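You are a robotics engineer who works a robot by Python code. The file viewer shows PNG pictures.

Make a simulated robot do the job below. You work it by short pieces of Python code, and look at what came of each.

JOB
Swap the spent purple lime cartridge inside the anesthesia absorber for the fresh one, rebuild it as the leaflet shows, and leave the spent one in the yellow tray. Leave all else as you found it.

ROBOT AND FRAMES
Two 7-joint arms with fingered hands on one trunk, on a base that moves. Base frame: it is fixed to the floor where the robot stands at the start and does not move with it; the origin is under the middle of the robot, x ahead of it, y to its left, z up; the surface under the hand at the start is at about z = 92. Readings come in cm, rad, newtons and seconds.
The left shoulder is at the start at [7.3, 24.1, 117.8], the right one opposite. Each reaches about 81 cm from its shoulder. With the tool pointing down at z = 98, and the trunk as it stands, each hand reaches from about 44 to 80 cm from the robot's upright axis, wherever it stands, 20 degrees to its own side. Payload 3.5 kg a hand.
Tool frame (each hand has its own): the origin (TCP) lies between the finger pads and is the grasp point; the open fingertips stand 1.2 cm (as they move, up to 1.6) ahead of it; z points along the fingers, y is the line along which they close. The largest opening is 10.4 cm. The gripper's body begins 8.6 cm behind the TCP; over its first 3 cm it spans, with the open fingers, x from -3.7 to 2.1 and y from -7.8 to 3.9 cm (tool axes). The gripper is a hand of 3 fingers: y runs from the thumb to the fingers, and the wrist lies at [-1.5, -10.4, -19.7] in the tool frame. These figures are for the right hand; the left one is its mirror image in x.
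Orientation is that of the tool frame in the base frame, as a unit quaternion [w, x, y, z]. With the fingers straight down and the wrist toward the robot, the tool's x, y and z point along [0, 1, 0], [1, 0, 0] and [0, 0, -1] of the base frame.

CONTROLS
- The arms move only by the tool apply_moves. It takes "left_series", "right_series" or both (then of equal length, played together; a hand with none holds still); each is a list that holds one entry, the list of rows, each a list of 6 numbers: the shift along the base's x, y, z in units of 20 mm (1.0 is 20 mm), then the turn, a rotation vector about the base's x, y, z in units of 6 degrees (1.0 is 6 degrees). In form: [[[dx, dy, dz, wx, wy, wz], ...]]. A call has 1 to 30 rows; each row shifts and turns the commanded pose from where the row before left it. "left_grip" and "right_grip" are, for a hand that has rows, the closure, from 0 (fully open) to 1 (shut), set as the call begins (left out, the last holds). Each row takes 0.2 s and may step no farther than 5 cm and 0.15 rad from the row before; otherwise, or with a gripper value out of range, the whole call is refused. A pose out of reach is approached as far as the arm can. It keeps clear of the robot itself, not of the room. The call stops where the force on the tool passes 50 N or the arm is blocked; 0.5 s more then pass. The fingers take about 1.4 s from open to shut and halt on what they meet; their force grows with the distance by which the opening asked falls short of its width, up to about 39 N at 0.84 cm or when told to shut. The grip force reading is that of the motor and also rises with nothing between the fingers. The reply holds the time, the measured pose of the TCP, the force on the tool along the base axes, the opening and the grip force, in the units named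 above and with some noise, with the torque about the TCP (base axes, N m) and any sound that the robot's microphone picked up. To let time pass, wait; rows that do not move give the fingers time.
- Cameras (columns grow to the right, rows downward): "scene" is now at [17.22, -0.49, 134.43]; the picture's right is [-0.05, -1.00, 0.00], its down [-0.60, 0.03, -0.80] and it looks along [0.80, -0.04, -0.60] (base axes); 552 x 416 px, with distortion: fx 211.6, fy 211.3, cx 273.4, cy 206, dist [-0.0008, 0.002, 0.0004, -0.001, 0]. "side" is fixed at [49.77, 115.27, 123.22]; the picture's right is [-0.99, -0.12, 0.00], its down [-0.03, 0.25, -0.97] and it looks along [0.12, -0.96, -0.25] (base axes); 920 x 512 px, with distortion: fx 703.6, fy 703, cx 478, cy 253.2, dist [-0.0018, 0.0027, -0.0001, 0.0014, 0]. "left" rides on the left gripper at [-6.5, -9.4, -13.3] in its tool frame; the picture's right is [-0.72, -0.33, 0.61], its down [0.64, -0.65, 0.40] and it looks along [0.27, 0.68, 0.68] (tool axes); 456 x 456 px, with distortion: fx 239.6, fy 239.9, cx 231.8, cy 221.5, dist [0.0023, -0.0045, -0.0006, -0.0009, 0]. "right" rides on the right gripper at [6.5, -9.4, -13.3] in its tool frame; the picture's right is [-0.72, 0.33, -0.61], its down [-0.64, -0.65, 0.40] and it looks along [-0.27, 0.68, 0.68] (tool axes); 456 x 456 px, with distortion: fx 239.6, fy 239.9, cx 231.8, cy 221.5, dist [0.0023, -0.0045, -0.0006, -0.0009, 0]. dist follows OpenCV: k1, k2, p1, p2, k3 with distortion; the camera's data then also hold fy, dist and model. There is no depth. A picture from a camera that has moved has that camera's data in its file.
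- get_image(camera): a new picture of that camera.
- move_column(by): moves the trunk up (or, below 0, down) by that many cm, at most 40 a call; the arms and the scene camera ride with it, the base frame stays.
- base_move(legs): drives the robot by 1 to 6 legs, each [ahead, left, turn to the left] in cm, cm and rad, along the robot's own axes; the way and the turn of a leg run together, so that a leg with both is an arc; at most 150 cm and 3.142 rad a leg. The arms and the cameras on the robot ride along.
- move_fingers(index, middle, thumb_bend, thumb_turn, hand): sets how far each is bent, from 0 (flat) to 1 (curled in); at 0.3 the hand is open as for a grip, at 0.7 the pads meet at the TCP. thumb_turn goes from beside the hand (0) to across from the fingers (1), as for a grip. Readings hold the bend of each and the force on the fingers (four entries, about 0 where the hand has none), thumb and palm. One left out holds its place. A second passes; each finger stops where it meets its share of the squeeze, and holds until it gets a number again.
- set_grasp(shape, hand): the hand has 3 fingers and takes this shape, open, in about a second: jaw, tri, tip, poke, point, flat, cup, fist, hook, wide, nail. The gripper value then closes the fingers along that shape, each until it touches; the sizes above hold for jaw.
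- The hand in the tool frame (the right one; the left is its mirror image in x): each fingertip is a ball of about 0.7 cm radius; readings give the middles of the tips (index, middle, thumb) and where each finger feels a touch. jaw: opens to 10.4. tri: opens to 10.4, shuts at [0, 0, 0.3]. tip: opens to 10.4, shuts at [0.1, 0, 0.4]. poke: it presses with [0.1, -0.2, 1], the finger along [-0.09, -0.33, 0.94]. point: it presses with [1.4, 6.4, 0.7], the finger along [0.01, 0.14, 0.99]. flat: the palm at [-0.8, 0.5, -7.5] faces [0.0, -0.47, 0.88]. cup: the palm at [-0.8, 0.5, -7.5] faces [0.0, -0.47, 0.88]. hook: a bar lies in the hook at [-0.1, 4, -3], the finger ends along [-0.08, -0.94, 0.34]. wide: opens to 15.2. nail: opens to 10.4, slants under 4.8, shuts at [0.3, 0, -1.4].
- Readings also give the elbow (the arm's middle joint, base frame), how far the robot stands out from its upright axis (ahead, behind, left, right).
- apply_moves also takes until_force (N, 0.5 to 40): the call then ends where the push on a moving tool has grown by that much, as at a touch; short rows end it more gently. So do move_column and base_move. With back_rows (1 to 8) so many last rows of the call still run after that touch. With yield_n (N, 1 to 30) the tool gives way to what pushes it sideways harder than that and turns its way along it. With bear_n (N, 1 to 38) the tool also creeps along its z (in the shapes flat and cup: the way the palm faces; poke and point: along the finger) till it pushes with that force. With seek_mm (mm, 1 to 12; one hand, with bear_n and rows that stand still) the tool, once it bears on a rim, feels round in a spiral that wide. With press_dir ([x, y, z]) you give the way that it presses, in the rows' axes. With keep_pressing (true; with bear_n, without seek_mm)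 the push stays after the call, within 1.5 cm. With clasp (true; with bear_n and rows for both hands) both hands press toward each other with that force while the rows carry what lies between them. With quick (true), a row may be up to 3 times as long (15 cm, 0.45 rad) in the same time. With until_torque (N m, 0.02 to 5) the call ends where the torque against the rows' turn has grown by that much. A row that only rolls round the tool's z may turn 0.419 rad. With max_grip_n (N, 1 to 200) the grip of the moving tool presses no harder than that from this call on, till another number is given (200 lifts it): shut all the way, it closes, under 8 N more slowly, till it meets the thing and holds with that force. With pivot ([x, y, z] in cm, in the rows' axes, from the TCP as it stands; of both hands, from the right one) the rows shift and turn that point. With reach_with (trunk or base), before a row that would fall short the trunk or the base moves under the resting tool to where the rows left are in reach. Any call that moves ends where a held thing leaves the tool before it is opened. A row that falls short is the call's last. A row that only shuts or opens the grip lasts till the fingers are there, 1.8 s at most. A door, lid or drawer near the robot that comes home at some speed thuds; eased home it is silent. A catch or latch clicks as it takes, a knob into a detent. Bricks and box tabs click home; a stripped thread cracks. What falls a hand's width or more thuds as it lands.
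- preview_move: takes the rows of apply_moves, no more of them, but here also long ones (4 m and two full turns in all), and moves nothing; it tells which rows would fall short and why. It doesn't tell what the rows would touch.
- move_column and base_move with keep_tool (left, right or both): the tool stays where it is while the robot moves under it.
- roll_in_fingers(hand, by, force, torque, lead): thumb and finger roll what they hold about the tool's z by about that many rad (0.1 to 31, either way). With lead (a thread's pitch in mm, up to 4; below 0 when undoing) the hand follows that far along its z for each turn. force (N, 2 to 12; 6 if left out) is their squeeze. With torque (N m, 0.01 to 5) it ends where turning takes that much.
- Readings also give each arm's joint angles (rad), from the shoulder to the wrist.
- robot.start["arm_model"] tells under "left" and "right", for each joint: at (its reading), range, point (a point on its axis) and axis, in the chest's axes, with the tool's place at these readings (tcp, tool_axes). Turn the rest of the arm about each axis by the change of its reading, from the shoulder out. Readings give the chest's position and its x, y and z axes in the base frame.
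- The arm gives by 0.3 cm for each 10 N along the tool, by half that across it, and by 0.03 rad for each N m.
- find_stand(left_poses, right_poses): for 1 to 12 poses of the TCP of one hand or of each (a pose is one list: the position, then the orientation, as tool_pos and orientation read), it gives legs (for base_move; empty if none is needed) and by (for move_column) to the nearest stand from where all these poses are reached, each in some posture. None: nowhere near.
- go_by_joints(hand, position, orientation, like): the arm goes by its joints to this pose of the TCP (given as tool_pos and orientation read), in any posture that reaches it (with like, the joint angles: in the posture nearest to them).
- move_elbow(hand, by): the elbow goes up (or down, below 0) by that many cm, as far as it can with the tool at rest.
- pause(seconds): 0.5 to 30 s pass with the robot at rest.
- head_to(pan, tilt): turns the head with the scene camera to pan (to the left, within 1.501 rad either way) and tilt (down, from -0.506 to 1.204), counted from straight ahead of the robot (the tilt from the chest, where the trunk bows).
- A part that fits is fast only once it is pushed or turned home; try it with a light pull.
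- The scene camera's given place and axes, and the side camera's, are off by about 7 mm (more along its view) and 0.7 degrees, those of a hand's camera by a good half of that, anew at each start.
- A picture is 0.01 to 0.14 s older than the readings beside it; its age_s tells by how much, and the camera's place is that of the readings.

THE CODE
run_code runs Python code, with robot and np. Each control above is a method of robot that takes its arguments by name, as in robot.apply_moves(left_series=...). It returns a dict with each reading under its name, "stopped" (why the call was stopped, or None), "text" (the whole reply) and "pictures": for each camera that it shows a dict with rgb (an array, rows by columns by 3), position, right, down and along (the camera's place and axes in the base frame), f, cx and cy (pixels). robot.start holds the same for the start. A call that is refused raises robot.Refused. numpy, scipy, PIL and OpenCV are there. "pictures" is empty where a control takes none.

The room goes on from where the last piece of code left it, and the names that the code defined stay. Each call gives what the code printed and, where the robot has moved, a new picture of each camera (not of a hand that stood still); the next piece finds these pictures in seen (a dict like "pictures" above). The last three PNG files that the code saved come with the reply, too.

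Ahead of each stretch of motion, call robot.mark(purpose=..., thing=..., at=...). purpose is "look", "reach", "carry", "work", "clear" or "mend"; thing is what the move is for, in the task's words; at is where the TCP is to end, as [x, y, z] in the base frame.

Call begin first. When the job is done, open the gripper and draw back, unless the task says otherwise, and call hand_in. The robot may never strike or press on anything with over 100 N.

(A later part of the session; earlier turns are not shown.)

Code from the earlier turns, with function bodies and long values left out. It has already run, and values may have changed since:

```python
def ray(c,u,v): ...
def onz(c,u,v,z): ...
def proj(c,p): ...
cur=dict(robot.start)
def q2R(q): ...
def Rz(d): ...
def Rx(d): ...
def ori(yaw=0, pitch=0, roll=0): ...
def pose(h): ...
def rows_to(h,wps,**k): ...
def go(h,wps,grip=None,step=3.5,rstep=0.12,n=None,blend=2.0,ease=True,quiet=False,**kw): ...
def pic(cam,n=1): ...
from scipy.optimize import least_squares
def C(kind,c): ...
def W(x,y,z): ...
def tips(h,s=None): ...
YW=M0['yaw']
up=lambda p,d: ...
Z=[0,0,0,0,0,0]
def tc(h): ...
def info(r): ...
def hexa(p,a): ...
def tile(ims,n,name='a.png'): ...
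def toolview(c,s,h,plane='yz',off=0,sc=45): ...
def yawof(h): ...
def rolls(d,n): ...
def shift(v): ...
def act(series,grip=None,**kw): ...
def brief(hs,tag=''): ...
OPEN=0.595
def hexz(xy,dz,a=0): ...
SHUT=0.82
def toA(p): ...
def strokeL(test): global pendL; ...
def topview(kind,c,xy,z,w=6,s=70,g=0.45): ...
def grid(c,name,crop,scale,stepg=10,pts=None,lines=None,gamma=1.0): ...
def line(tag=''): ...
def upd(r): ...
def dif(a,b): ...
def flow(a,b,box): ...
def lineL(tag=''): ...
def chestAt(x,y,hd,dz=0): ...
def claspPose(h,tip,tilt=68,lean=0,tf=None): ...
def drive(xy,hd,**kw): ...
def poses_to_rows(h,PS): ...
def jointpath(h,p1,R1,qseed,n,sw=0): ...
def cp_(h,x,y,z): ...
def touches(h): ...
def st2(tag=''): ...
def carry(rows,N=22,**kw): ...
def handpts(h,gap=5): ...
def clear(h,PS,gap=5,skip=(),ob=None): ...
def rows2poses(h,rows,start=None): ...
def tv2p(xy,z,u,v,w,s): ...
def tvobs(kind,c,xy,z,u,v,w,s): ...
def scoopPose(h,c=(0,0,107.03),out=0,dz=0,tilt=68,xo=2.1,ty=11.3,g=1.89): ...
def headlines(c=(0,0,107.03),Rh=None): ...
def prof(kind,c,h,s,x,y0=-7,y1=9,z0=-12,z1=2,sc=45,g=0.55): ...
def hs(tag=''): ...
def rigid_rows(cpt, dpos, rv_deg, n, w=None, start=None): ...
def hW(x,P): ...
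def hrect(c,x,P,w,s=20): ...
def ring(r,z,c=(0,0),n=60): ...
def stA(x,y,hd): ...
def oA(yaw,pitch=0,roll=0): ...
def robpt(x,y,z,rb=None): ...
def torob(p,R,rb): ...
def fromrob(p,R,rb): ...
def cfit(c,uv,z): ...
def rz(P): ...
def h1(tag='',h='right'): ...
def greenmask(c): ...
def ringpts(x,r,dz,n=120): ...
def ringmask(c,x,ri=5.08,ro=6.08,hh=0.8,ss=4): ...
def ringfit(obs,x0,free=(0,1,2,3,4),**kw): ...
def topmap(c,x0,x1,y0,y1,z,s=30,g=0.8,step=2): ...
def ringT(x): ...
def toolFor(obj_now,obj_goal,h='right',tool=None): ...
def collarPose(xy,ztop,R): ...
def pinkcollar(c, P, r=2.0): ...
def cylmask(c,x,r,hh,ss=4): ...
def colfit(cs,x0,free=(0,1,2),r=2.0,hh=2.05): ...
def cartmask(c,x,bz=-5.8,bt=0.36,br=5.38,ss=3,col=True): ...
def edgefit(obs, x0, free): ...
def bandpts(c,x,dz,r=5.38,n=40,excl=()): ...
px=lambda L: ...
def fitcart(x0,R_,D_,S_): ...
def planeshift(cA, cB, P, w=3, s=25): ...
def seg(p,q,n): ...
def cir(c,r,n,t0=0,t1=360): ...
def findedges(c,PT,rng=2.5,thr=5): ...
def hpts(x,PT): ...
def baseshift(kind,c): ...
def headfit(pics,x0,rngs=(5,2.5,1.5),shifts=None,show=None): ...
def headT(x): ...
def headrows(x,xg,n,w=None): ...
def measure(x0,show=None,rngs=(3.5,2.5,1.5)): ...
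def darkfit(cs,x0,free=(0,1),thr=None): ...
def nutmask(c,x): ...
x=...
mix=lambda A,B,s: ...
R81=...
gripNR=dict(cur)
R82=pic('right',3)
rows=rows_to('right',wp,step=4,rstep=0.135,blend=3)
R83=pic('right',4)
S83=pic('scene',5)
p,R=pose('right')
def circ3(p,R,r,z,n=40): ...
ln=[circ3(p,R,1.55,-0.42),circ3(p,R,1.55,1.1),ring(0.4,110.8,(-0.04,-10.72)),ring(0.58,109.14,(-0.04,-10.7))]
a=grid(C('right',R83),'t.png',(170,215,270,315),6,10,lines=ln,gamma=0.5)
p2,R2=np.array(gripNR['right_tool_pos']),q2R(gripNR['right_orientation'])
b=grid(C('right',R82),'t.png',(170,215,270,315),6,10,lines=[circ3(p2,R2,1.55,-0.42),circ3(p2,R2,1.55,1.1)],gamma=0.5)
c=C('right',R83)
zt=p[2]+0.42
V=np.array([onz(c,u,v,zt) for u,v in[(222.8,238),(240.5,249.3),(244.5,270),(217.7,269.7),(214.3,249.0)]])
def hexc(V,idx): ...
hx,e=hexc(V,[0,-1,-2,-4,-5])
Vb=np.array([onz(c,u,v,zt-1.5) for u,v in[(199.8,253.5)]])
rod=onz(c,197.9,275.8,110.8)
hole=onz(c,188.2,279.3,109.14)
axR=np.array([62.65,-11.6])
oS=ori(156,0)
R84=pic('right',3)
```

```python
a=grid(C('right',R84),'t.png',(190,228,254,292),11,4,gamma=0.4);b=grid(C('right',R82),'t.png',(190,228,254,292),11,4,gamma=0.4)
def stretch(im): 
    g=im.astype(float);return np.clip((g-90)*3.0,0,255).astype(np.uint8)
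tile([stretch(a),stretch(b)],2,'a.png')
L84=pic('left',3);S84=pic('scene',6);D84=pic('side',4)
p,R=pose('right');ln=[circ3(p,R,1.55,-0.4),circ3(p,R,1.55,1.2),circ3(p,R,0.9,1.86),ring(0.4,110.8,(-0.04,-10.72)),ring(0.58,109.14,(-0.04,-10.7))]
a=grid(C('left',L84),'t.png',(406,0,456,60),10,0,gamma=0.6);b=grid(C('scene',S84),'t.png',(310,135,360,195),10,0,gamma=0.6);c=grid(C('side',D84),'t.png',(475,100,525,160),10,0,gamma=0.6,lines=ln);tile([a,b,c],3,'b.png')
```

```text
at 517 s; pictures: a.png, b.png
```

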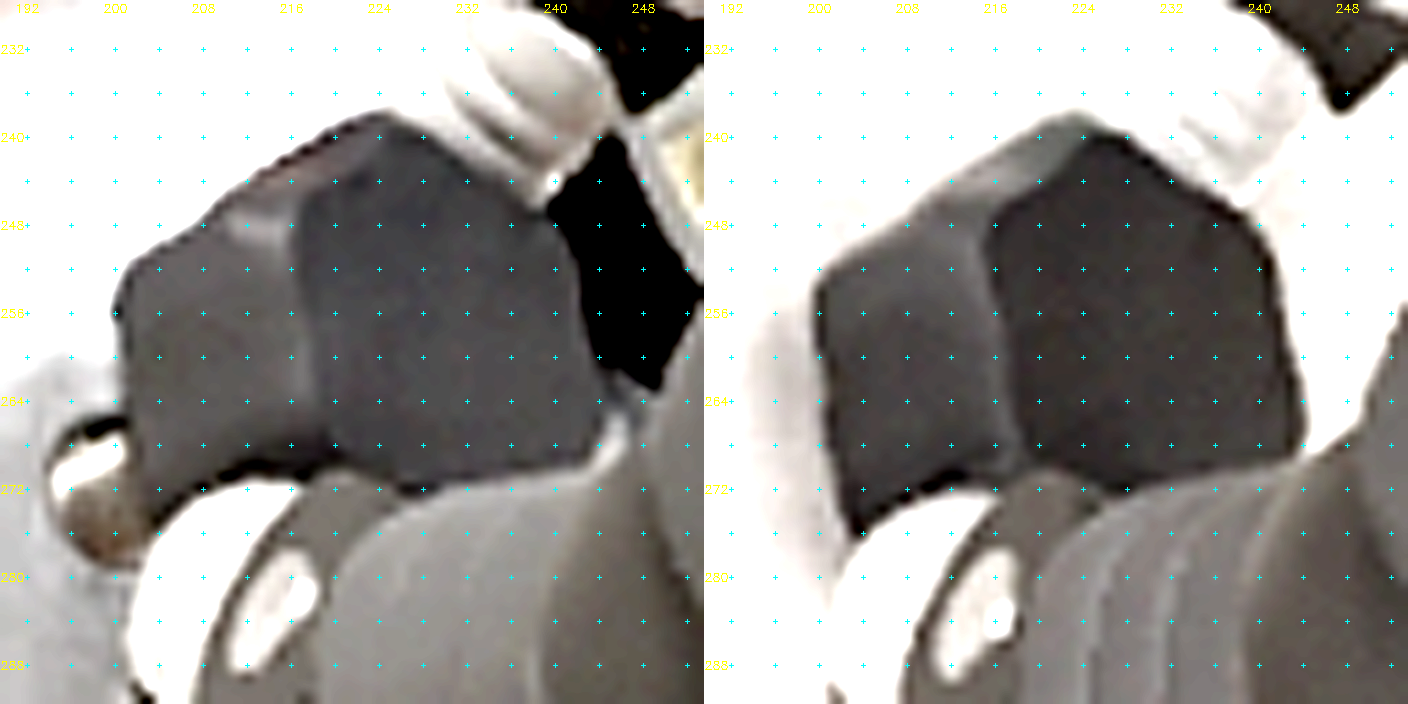

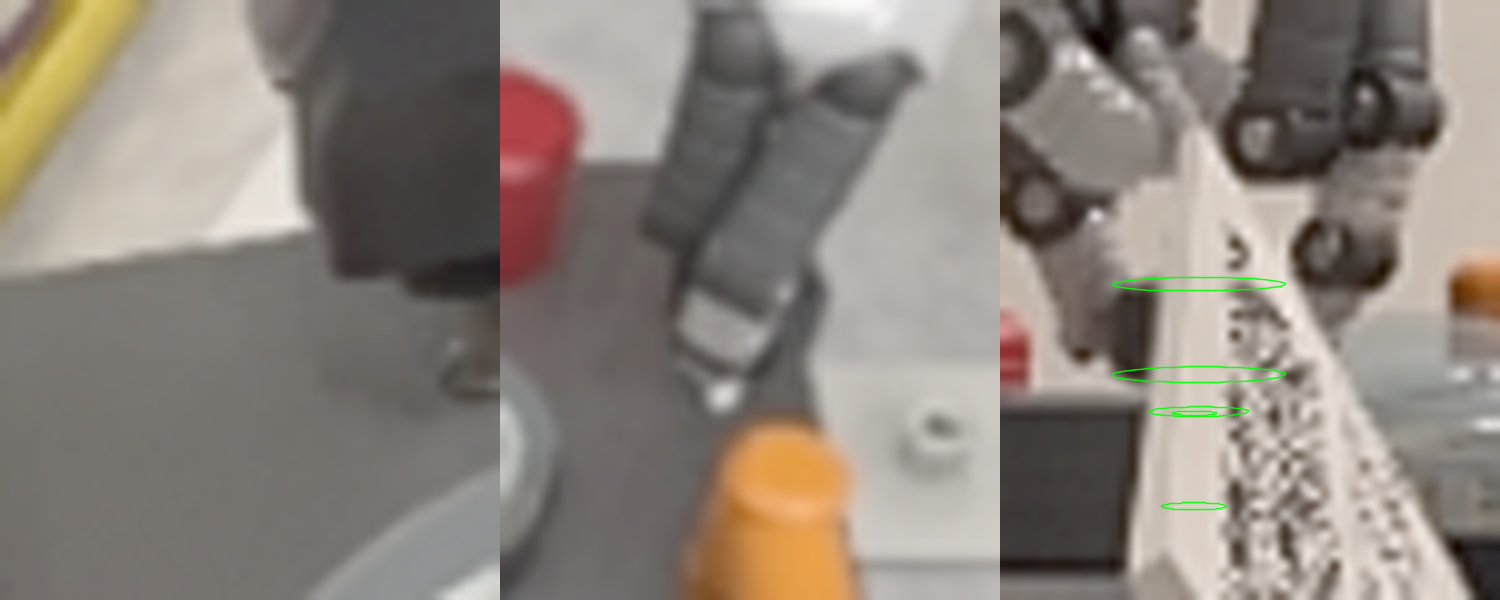

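```python
c=C('right',R84);print(toA(p),toA(c['position']))
for zt in(113.0,113.1,113.2):
    V=np.array([onz(c,u,v,zt) for u,v in[(224.7,239.8),(240.5,248.5),(244.2,268),(218.7,269.3),(216,247.5)]])
    for idx in([0,-1,-2,-4,-5],):
        hx,e=hexc(V,idx);print(zt,toA(np.r_[hx[:2],0]),hx[2],e)
print('hole',toA(onz(c,199.7,272.3,109.14)),cfit(c,[(193.5,272),(199,265.2),(200.5,279.3),(195,267.5),(195.8,277)],109.14))
c2=C('right',R82);print('R82 cam',toA(c2['position']),toA(gripNR['right_tool_pos']))
c1=C('right',R81)
for zt in(94.4,94.55):
    V=np.array([onz(c2,u,v,zt) for u,v in[(224.5,240),(240.3,248.3),(244,267.8),(218.3,269.3),(215.3,247.5)]]);hx,e=hexc(V,[0,-1,-2,-4,-5]);print(zt,toA(np.r_[hx[:2],0]),hx[2],e)
cl=C('left',L84)
for nm,u,v in[('boss left',446.3,29),('rod left',452.3,33),('hex left',439.3,27),('hole left',449.5,37)]:
    o,d=ray(cl,u,v);oa=toA(o);da=Rz(-YW).apply(d);t=(-10.7-oa[1])/da[1];print(nm,oa+t*da,oa)
```

```text
[ -0.11 -10.72 112.69] [  5.16 -20.94 125.6 ]
113.0 [ -0.09 -10.46   0.  ] 1.3814094690707646 0.1344533659932171
113.1 [ -0.05 -10.54   0.  ] 1.3704498998276293 0.13338666580029196
113.2 [ -0.01 -10.63   0.  ] 1.3594903300741032 0.13231996367478827
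hole [ -0.1  -10.6  109.14] (array([ -0.11, -10.58,   0.58]), np.float64(0.02))
R82 cam [-19.31 -56.85 107.03] [ -9.03 -62.25  94.11]
94.4 [ -9.01 -62.25   0.  ] 1.3834063372199956 0.14180395657929573
94.55 [ -9.13 -62.19   0.  ] 1.3669705892705921 0.14011923544687582
boss left [  0.86 -10.7  110.  ] [-12.45  16.73 131.31]
rod left [  0.36 -10.7  109.49] [-12.45  16.73 131.31]
hex left [  1.45 -10.7  110.32] [-12.45  16.73 131.31]
hole left [  0.59 -10.7  109.1 ] [-12.45  16.73 131.31]
at 517 s; pictures: none, as the robot has not moved
```

```python
robot.mark(purpose='work',thing='right black nut',at=np.r_[axR,111.1].tolist())
r=act({'right':[Z,Z,Z]},bear_n=3,seek_mm=2.5,max_grip_n=15);line('seek');info(r)
R85=pic('right',3)
grid(C('right',R85),'a.png',(150,200,290,340),6,10,gamma=0.5);
```

```text
seek 520.4 [62.68, -11.89, 111.68] F [0.77, -1.08, 1.36] [0.0, -1.2, 0.5] M [-0.01, -0.04, -0.06] gap 2.7 gf 14.9 [14.0, 0.0, 0.1, 0.0, 14.6, 0.0] [[-0.02, 1.92, 0.25], [-0.84, -0.29, -5.99], [0.02, -2.1, 0.3]] [[-0.09, 1.53, 0.34], None, [-0.03, -1.64, 0.34]] stopped in row 3 (right hand): it sank and bears again, or is held from two sides; the commanded pose is now the measured one
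right_touch: [[-0.09, 1.53, 0.34], -, [-0.03, -1.64, 0.34]]
right joints allow a turn about the tool's z of: [4.712, -1.571]
the right tool went since the first touch: [0.04, -0.11, -0.88]
stopped in row 3 (right hand): it sank and bears again, or is held from two sides; the commanded pose is now the measured one
at 520 s; pictures: scene, right, side, a.png
```

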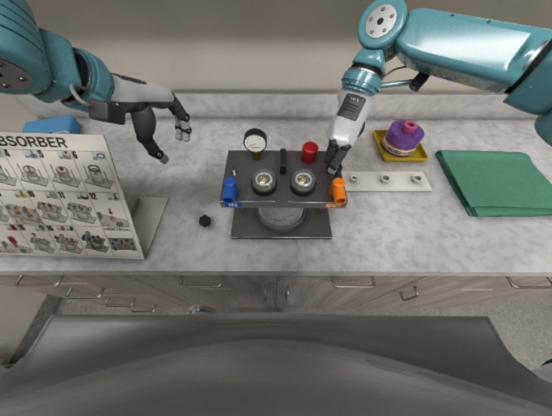

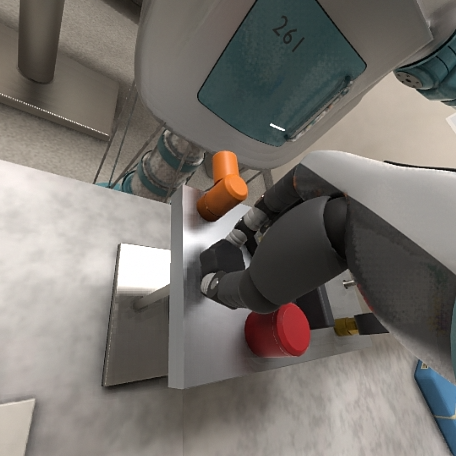

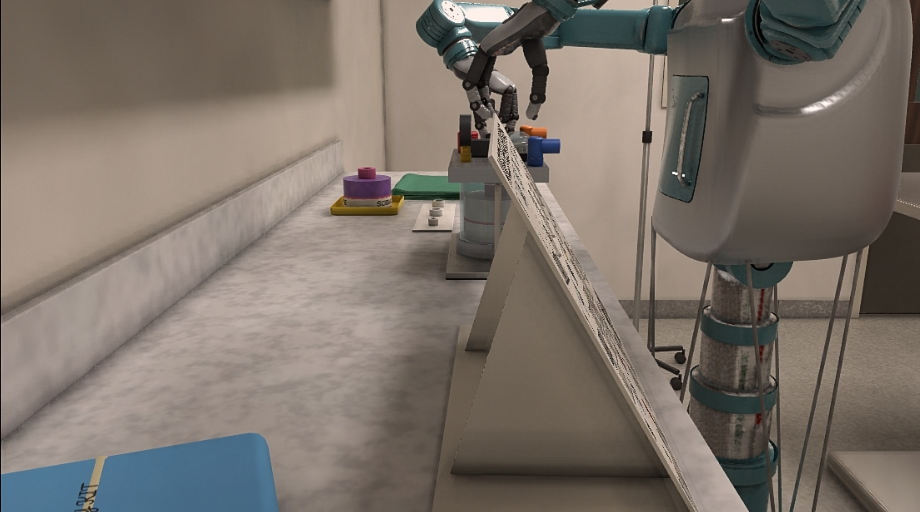

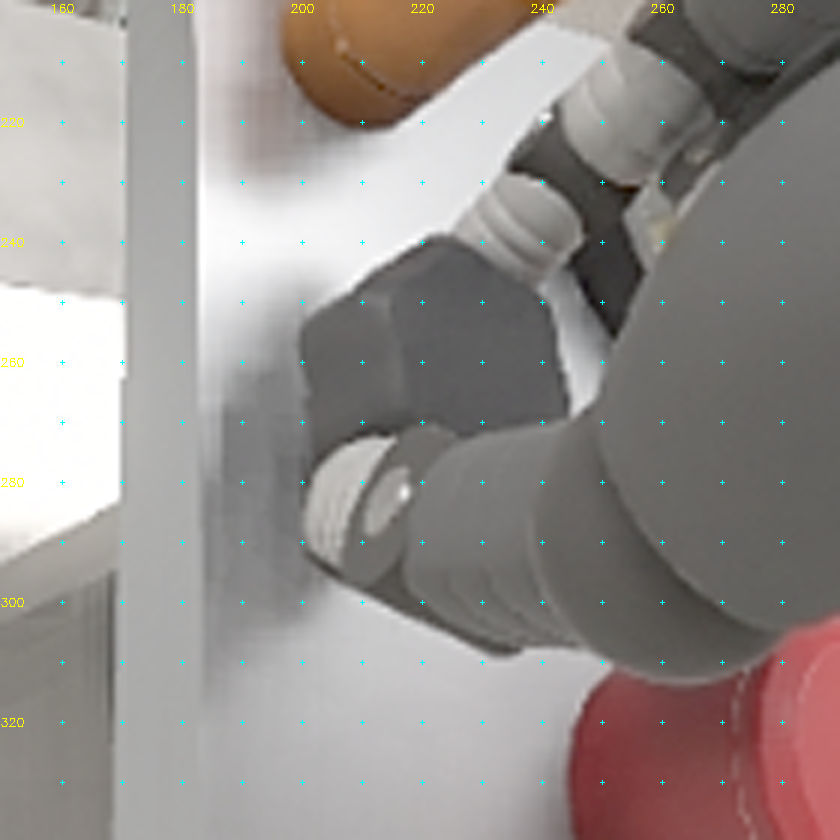

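```python
import inspect
from PIL import Image
cs=pic('scene',3);cr=pic('right',3);cd=pic('side',3);cl=pic('left',3)
Image.fromarray(cs['rgb']).resize((1104,832),Image.BICUBIC).save('a.png')
Image.fromarray(cr['rgb']).resize((912,912),Image.BICUBIC).save('b.png')
Image.fromarray(cd['rgb']).save('c.png')
brief(['left','right']);print(cur['text'])
print(tc('right'), tips('right'))
```

```text
l [ 57.47  19.08 117.91] yaw -12 F [-0.4  0.2  0.8] Mz -0.01 gap 4.67 gf 0.0 tips [-0.58  3.04  0.37  0.04 -3.13  0.28] t 520.4 stopped in row 3 (right hand): it sank and bears again, or is held from two sides; the commanded pose is now the measured one
 r [ 62.68 -11.89 111.68] yaw 156 F [ 0.  -1.2  0.5] Mz -0.06 gap 2.7 gf 14.9 tips [-0.02  1.92  0.25  0.02 -2.1   0.3 ] t 520.4 stopped in row 3 (right hand): it sank and bears again, or is held from two sides; the commanded pose is now the measured one
clock: 520.4
left_tool_pos: [57.47, 19.08, 117.91]
left_orientation: [0.0, 0.778, 0.628, -0.004]
left_force: [-0.4, 0.2, 0.8]
left_mean force: [-0.05, 0.05, -0.01]
left_moment: [0.06, 0.02, -0.01]
left_finger_gap: 4.67
left_grip_force: 0.0
left_shape: jaw
left_bend: [0.52, 0.52, 0.52, 1.0]
left_finger forces: [0.0, 0.0, 0.0, 0.0, 0.0, 0.0]
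left_fingertips: [[-0.58, 3.04, 0.37], [0.91, 3.0, 0.34], [0.04, -3.13, 0.28]]
left_joint angles: [2.1, 1.045, -1.789, 2.32, 1.333, -1.173, 1.019]
left_elbow: [32.99, 46.55, 137.09]
right_tool_pos: [62.68, -11.89, 111.68]
right_orientation: [-0.002, -0.545, 0.839, 0.002]
right_force: [0.0, -1.2, 0.5]
right_mean force: [0.77, -1.08, 1.36]
right_moment: [-0.01, -0.04, -0.06]
right_finger_gap: 2.7
right_grip_force: 14.9
right_shape: tip
right_bend: [0.6, 1.0, 0.6, 1.0]
right_finger forces: [14.0, 0.0, 0.1, 0.0, 14.6, 0.0]
right_fingertips: [[-0.02, 1.92, 0.25], [-0.84, -0.29, -5.99], [0.02, -2.1, 0.3]]
right_touch: [[-0.09, 1.53, 0.34], -, [-0.03, -1.64, 0.34]]
right_joint angles: [1.71, 0.527, -1.644, 1.4, 2.286, -1.644, -1.705]
right_elbow: [55.79, -36.44, 131.8]
right joints allow a turn about the tool's z of: [4.712, -1.571]
the right tool went since the first touch: [0.04, -0.11, -0.88]
trunk travel left (down, up): [-39.5, 35.9]
robot x, y, heading: [19.56, -4.5, 0.129]
stands out: [58.0, 24.0, 55.2, 43.5]
chest position: [21.49, -3.98, 130.13]
chest axes: [[0.9896, 0.1288, -0.0639], [-0.129, 0.9916, 0.0001], [0.0634, 0.0082, 0.998]]
head pan, tilt: [0.0, 1.002]
stopped in row 3 (right hand): it sank and bears again, or is held from two sides; the commanded pose is now the measured one
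[ 0.08 -0.04 -0.28] [[ 60.93 -11.09 111.44]
 [ 63.32 -11.25 117.67]
 [ 64.59 -12.76 111.37]]
at 520 s; pictures: a.png, b.png, c.png
```

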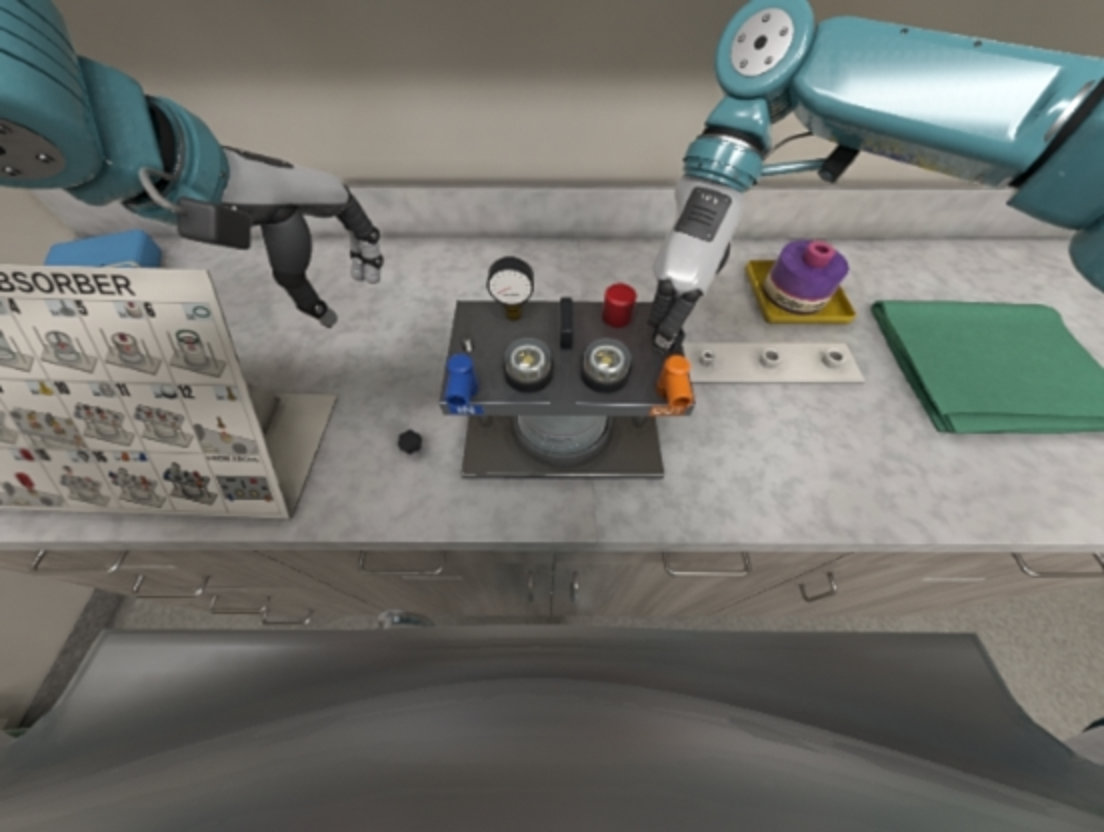

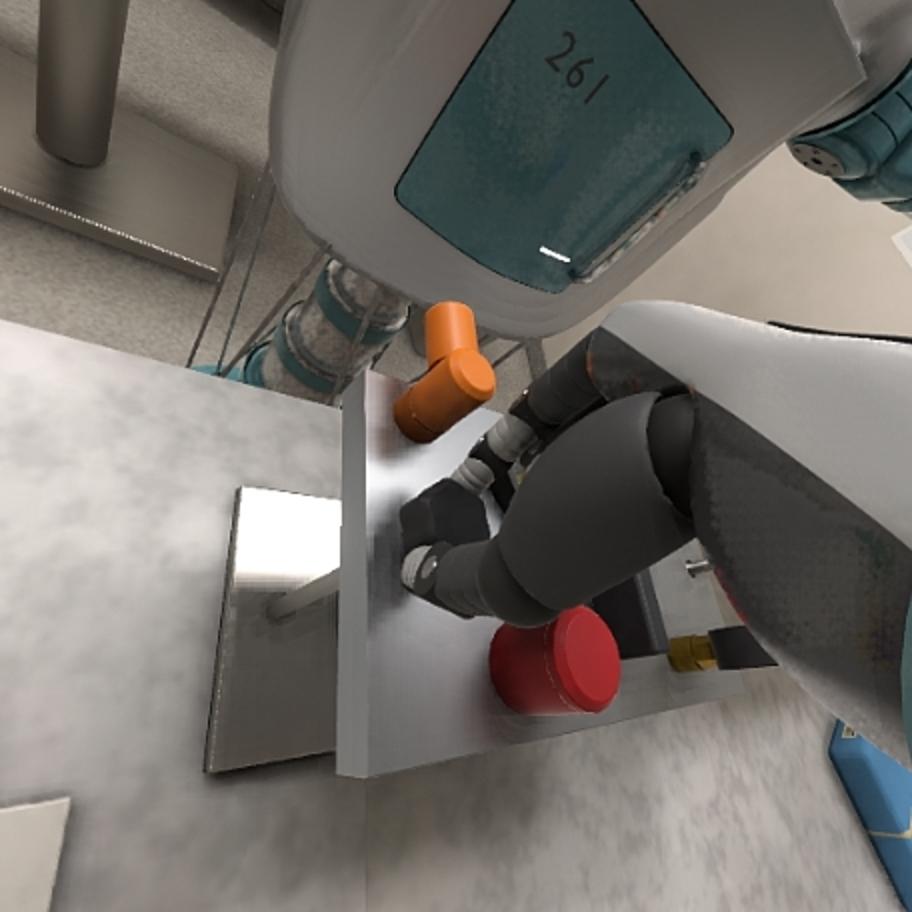

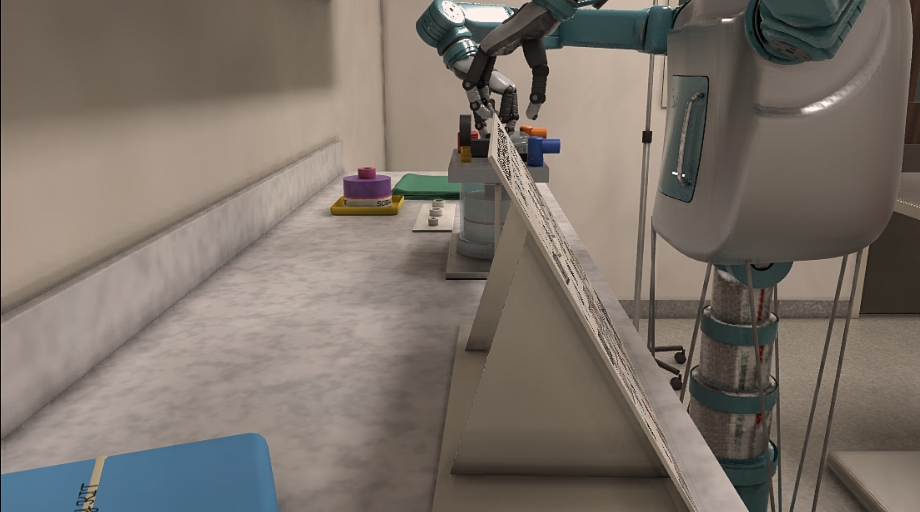

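```python
robot.mark(purpose='work',thing='right black nut',at=[62.66,-11.8,111.6])
r=act({'right':rolls(-119,9)},bear_n=2.5,max_grip_n=15,pivot=[0.0,0.08,0],until_torque=0.3)
line(); brief(['right'])
print(r['text'][-600:])
```

```text
522.7 [62.62, -11.71, 111.68] F  [0.7, -0.7, 3.0] M [-0.01, 0.02, 0.01] gap 2.69 gf 14.6 [14.0, 0.0, 0.0, 0.0, 13.9, 0.0] [[-0.02, 1.92, 0.25], [-0.84, -0.29, -5.99], [-0.14, -2.06, 0.28]] [[0.0, 1.45, 0.31], None, [-0.08, -1.62, 0.28]] 
 r [ 62.62 -11.71 111.68] yaw 37 F [ 0.7 -0.7  3. ] Mz 0.01 gap 2.69 gf 14.6 tips [-0.02  1.92  0.25 -0.14 -2.06  0.28] t 522.7 
.0]
right_fingertips: [[-0.02, 1.92, 0.25], [-0.84, -0.29, -5.99], [-0.14, -2.06, 0.28]]
right_touch: [[0.0, 1.45, 0.31], -, [-0.08, -1.62, 0.28]]
right_joint angles: [1.895, 0.892, -1.813, 2.272, 1.119, -1.038, 1.023]
right_elbow: [49.64, -46.67, 134.65]
right joints allow a turn about the tool's z of: [2.094, -3.665]
trunk travel left (down, up): [-39.5, 35.9]
robot x, y, heading: [19.56, -4.5, 0.129]
stands out: [47.7, 24.0, 55.2, 52.5]
chest position: [21.49, -3.98, 130.13]
chest axes: [[0.9896, 0.1287, -0.0639], [-0.1289, 0.9917, 0.0], [0.0634, 0.0082, 0.998]]
head pan, tilt: [0.0, 1.002]
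at 523 s; pictures: scene, right, side
```

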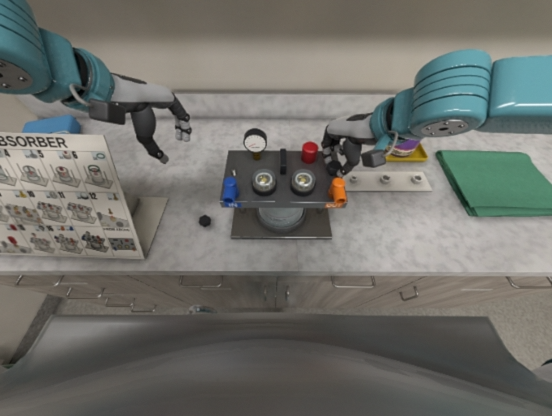

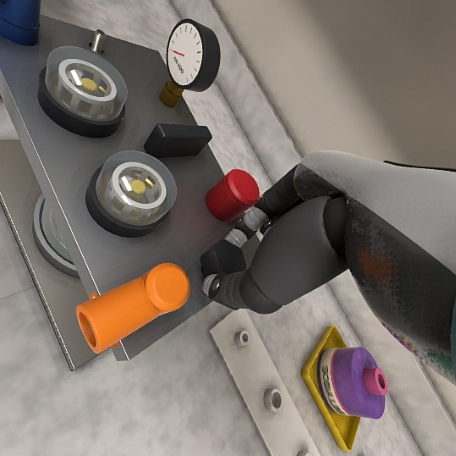

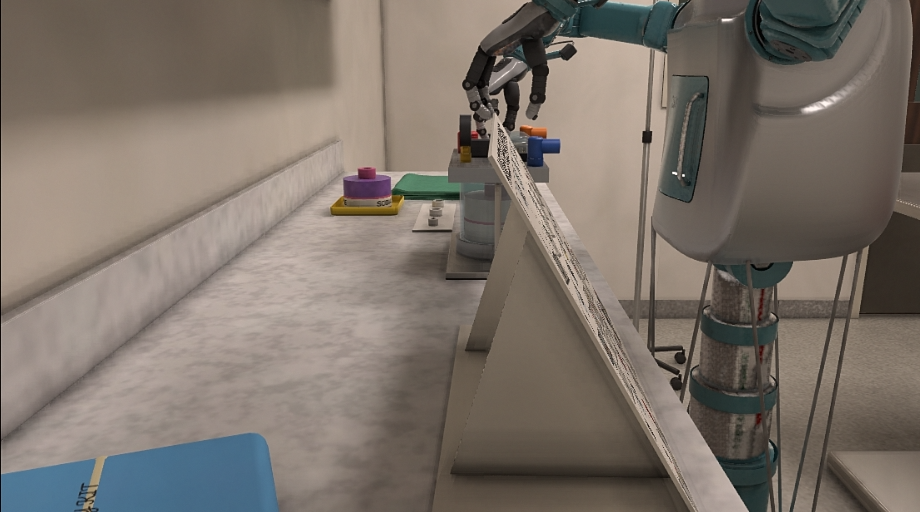

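```python
cl=pic('left',3);cs=pic('scene',3)
Image.fromarray(cl['rgb']).resize((912,912),Image.BICUBIC).save('a.png')
print(W(-3.35,20.76,94.55), proj(cl,W(-3.35,20.76,94.55)))
```

```text
[55.29 19.09 94.55] [350.32 327.67]
at 523 s; pictures: a.png
```

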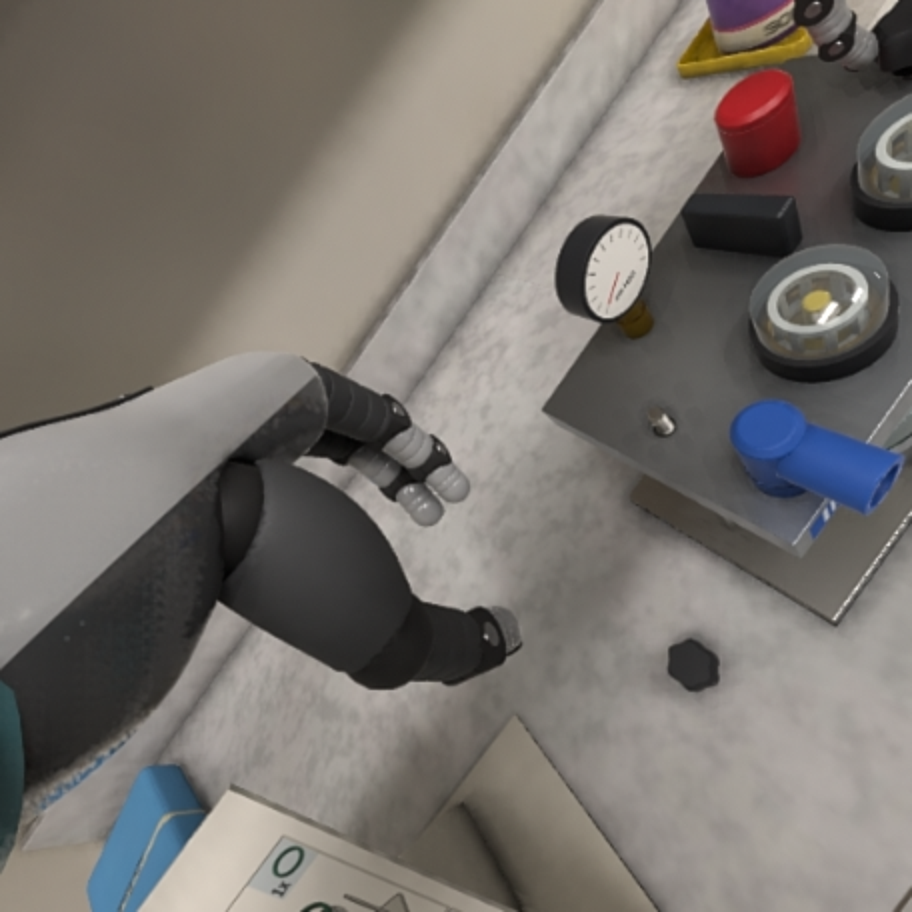

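```python
nL=W(-3.35,20.76,94.55)
grid(cl,'a.png',(325,310,370,355),18,5,pts=[nL,W(-3.35,20.76,92.3)],gamma=0.6)
for yw in (-12,-17,-22):
    wps=[(nL+[0,0,14],ori(yw)),(nL+[0,0,-0.38],ori(yw))]
    rows=rows_to('left',wps)
    print(yw,clear('left',rows2poses('left',rows),5))
    print(robot.preview_move(left_series=[rows])['text'][:400])
```

```text
-12 {'head': (4.3, 4, 8), 'elbL': (5.1, 6, 39), 'base': (4.9, 7, 0), 'counter': (0.7, 7, 0)}
every row is in reach
left fingertips at the last pose, as now bent (base frame): [[58.2, 17.9, 93.8], [58.5, 19.5, 93.8], [52.3, 19.8, 93.9]]
-17 {'head': (4.0, 4, 8), 'rodL': (5.8, 7, 8), 'base': (4.7, 7, 0), 'counter': (0.7, 7, 0)}
every row is in reach
left fingertips at the last pose, as now bent (base frame): [[58.0, 17.7, 93.8], [58.5, 19.2, 93.8], [52.4, 20.0, 93.9]]
-22 {'head': (3.6, 4, 8), 'rodL': (5.4, 3, 8), 'base': (4.5, 7, 1), 'counter': (0.7, 7, 0)}
every row is in reach
left fingertips at the last pose, as now bent (base frame): [[57.9, 17.4, 93.8], [58.5, 18.9, 93.8], [52.5, 20.3, 93.9]]
at 523 s; pictures: scene, side, a.png
```

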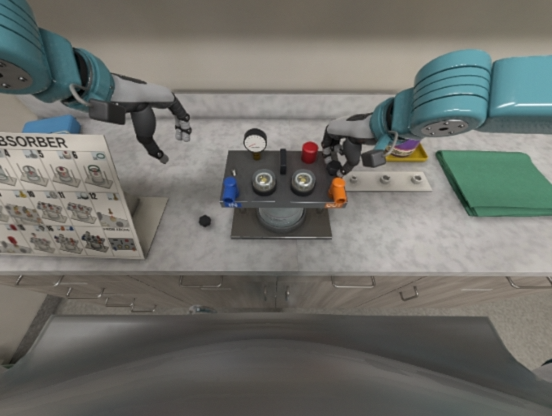

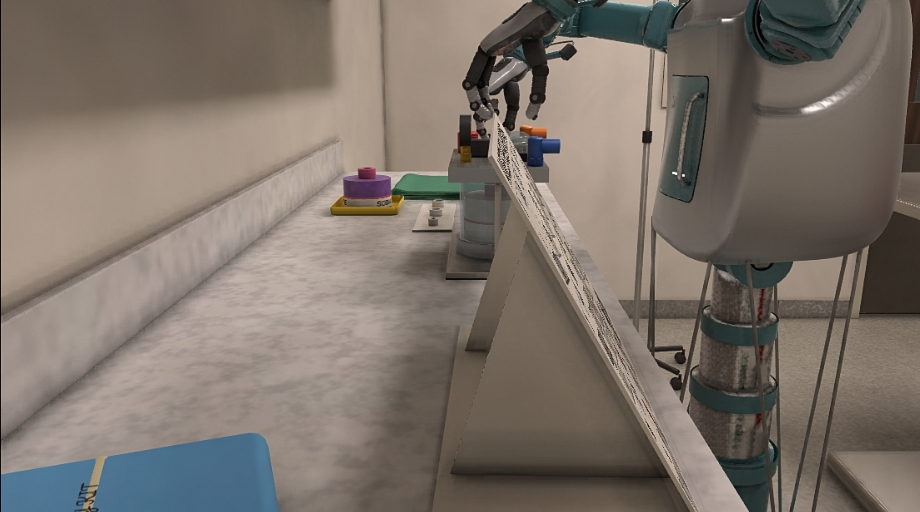

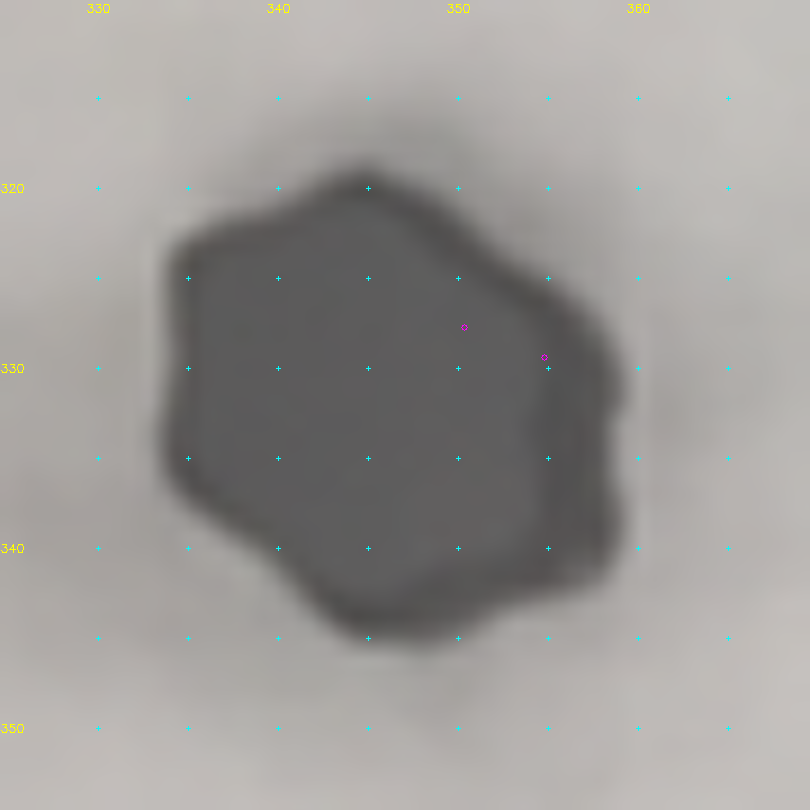

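```python
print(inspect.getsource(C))
cL=C('left',cl);cS=C('scene',cs)
px=np.array([(344.8,319.3),(354.7,326.3),(354.7,338.0),(344.6,343.8),(334.0,335.7),(334.3,323.3)])
V=np.array([onz(cL,p,94.55) for p in px])
x,e=hexc(V,[0,-1,-2,-3,-4,-5]);print(x,np.degrees(x[3]),e,toA(np.r_[x[:2],94.55]))
print(proj(cL,nL),proj(cS,nL))
grid(cS,'b.png',(190,205,220,235),25,5,pts=[nL,W(-3.35,20.76,92.3)],gamma=0.6)
```

```text
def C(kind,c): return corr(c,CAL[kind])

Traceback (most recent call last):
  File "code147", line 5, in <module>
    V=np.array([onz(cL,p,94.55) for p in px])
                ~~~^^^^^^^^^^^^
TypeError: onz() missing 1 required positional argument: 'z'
at 523 s; pictures: none, as the robot has not moved
```

```python
V=np.array([onz(cL,p[0],p[1],94.55) for p in px])
x,e=hexc(V,[0,-1,-2,-3,-4,-5]);print(x,np.degrees(x[3]),e,toA(np.r_[x[:2],94.55]))
print(proj(cL,nL),proj(cS,nL))
grid(cS,'b.png',(190,205,220,235),25,5,pts=[nL,W(-3.35,20.76,92.3)],gamma=0.6)
```

```text
[55.45 19.07  1.49 -0.85] -48.75255774735384 0.09408509802407639 [-3.19 20.72 94.55]
[345.23 332.07] [204.01 219.04]
at 523 s; pictures: b.png
```

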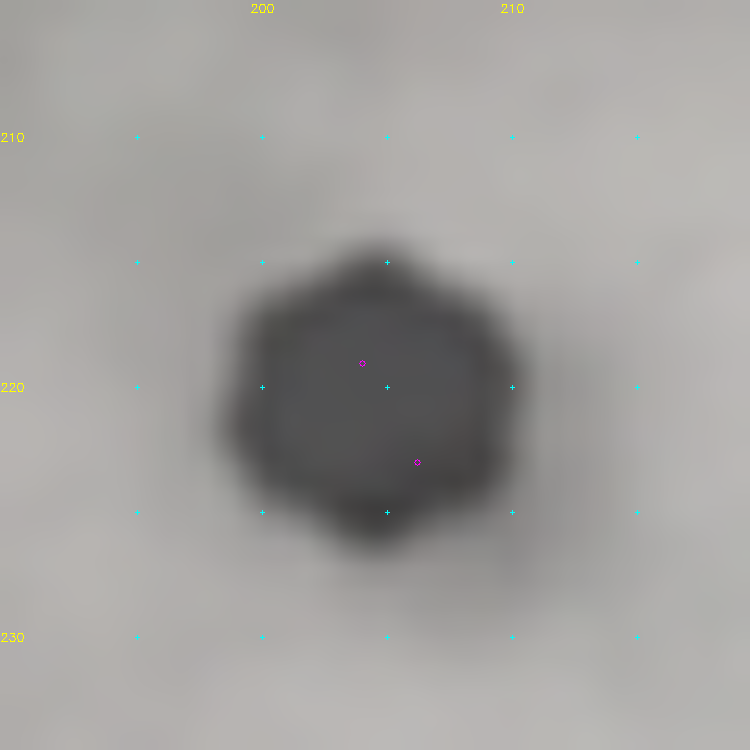

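```python
nL=np.array([55.4,19.08,94.55])
robot.mark(purpose='reach',thing='left black nut',at=[55.4,19.08,94.2])
upd(robot.set_grasp(shape='tip',hand='left'))
r=go('left',[(nL+[0,0,14],ori(-19)),(nL+[0,0,2.6],ori(-19))],grip=OPEN,step=3.5,quiet=True)
brief(['left','right'])
cl=pic('left',3);cL=C('left',cl)
q=proj(cL,nL);print(q, tips('left'), tc('left'))
grid(cL,'a.png',(int(q[0])-45,int(q[1])-45,int(q[0])+45,int(q[1])+45),10,5,pts=[nL,nL-[0,0,2.25]],gamma=0.6)
```

```text
l [55.54 18.95 96.98] yaw -19 F [-0.2 -0.1  0.2] Mz 0.01 gap 4.32 gf 0.1 tips [ 0.    2.85  0.4  -0.01 -2.81  0.31] t 525.8 
 r [ 62.61 -11.72 111.67] yaw 37 F [-0.1 -0.9  1.8] Mz 0.03 gap 2.7 gf 15.3 tips [ 0.03  2.    0.25 -0.13 -2.01  0.21] t 525.8 
[248.62 285.5 ] [[ 58.23  18.02  96.58]
 [ 55.53  19.89 101.71]
 [ 52.88  19.86  96.67]] [ 0.02 -0.01 -0.36]
at 526 s; pictures: scene, left, side, a.png
```

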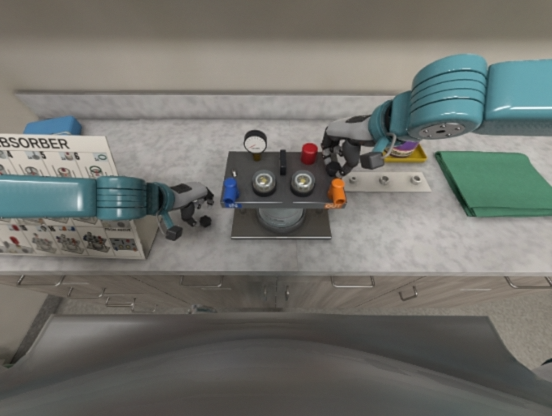

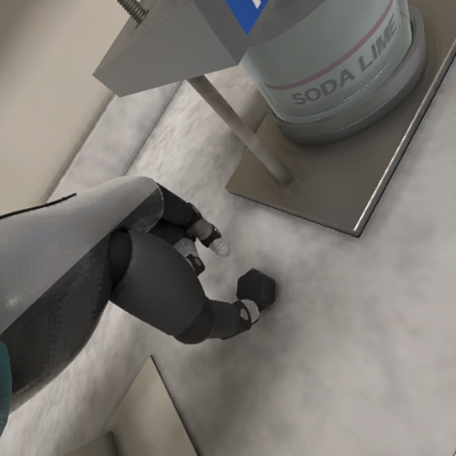

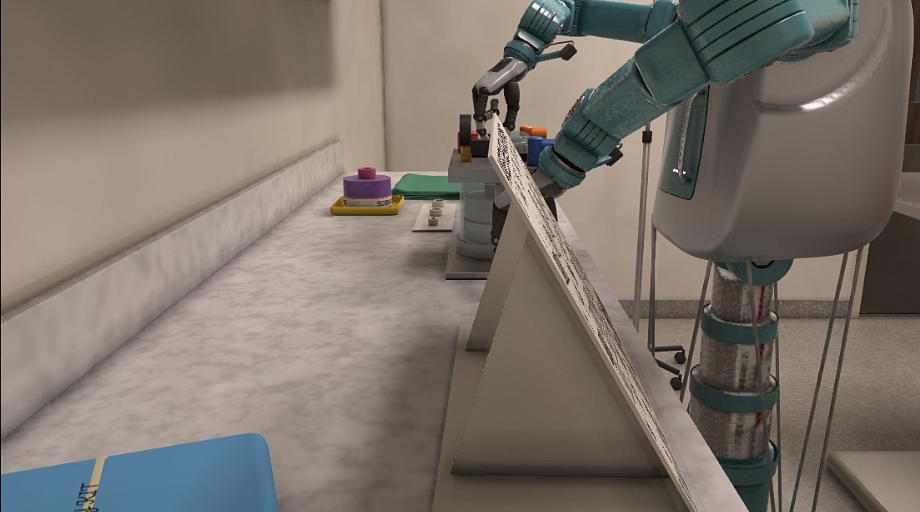

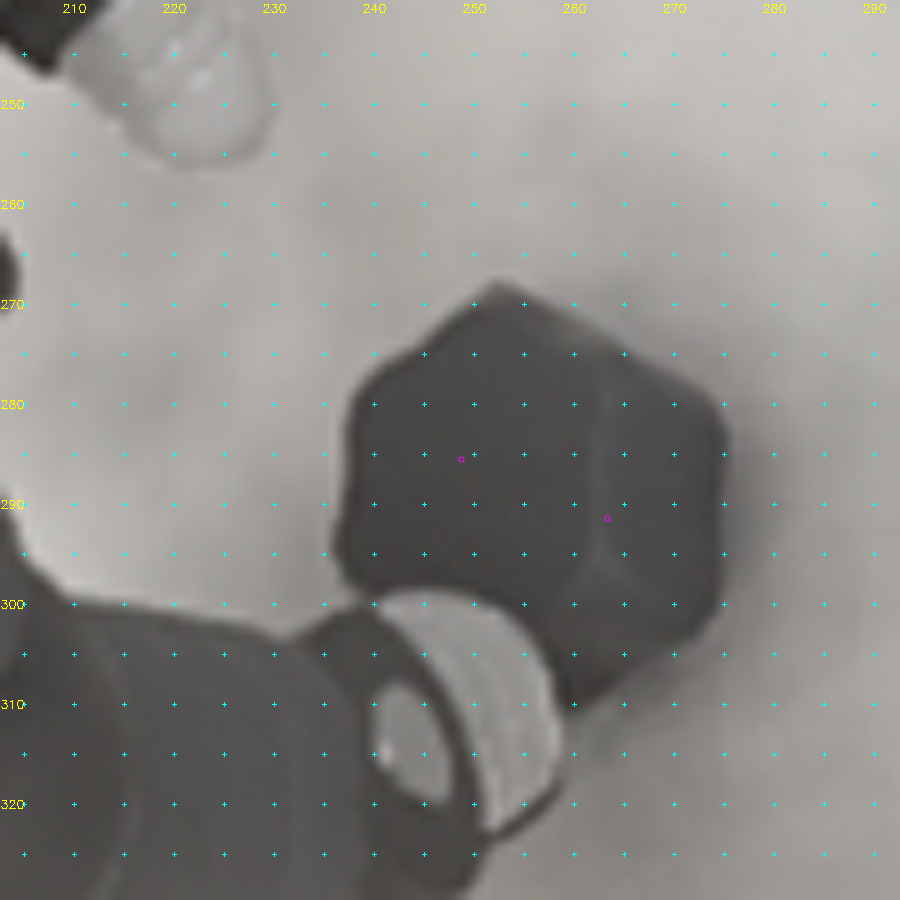

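```python
px=np.array([(252.3,267.8),(263.5,276),(262.5,297),(236,296),(238,278.5)])
V=np.array([onz(cL,p[0],p[1],94.55) for p in px])
x,e=hexc(V,[0,-1,-2,-4,-5]);print(x,np.degrees(x[3]),e)
assert np.linalg.norm(x[:2]-nL[:2])<0.4
tg=np.r_[(x[:2]+nL[:2])/2*0.3+x[:2]*0.7,94.15]
r=go('left',[(tg,ori(-19))],n=3,quiet=True)
brief(['left'])
```

```text
[55.25 19.08  1.47 -0.91] -52.34712715966338 0.09037400458225375
 l [55.21 19.2  94.37] yaw -19 F [-0.3 -0.6  0.9] Mz -0.01 gap 4.36 gf 0.0 tips [ 0.    2.85  0.4   0.09 -2.9   0.25] t 526.9
at 527 s; pictures: scene, left, side
```

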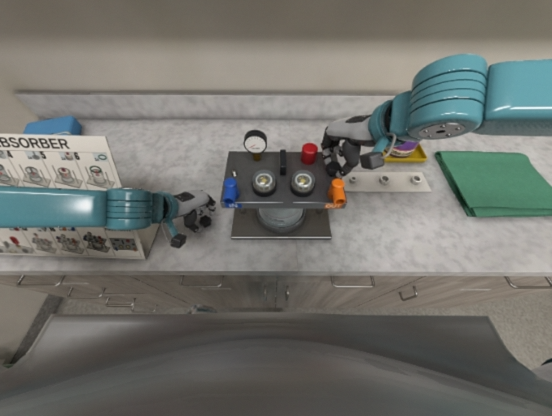

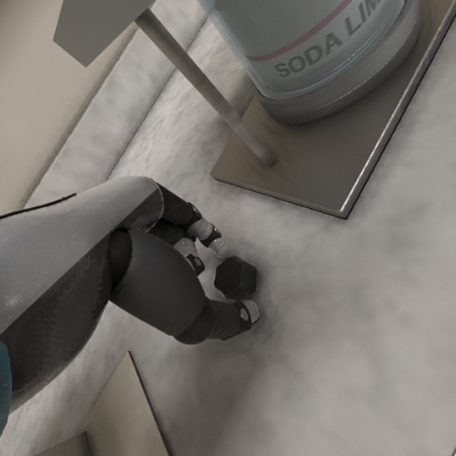

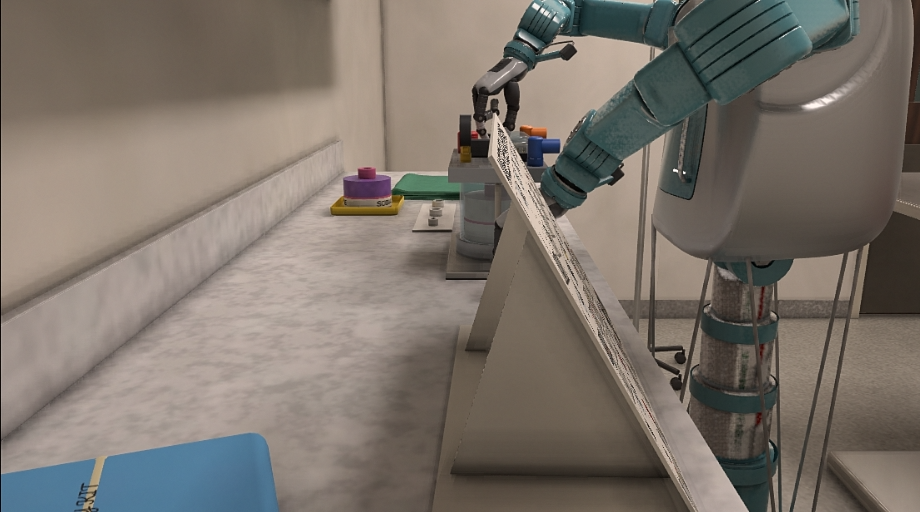

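```python
r=act({'left':[shift([0.04,-0.12,-0.22]),Z]})
brief(['left'])
r=act({'left':[Z]},SHUT,max_grip_n=14)
lineL()
cl=pic('left',3);cL=C('left',cl);p,R=pose('left')
q=proj(cL,p)
grid(cL,'a.png',(int(q[0])-45,int(q[1])-45,int(q[0])+45,int(q[1])+45),10,5,pts=[p,np.r_[p[:2],94.55],np.r_[p[:2],92.3]],gamma=0.6)
```

```text
l [55.27 19.07 94.1 ] yaw -19 F [ 0.6 -0.4  0.8] Mz 0.02 gap 4.36 gf 0.1 tips [ 0.    2.85  0.4   0.09 -2.9   0.25] t 527.4 
 528.7 [55.27, 19.08, 94.1] F [0.12, -0.08, -0.08] [0.8, -0.3, -0.4] M [-0.01, -0.02, 0.0] [10.5, 0.1, 0.0, 0.0, 10.6, 0.1] [[-0.02, 2.05, 0.44], [0.91, -0.37, -5.26], [0.02, -2.08, 0.26]] [[0.03, 1.56, 0.39], None, [0.12, -1.52, 0.2]]
at 529 s; pictures: scene, left, side, a.png
```

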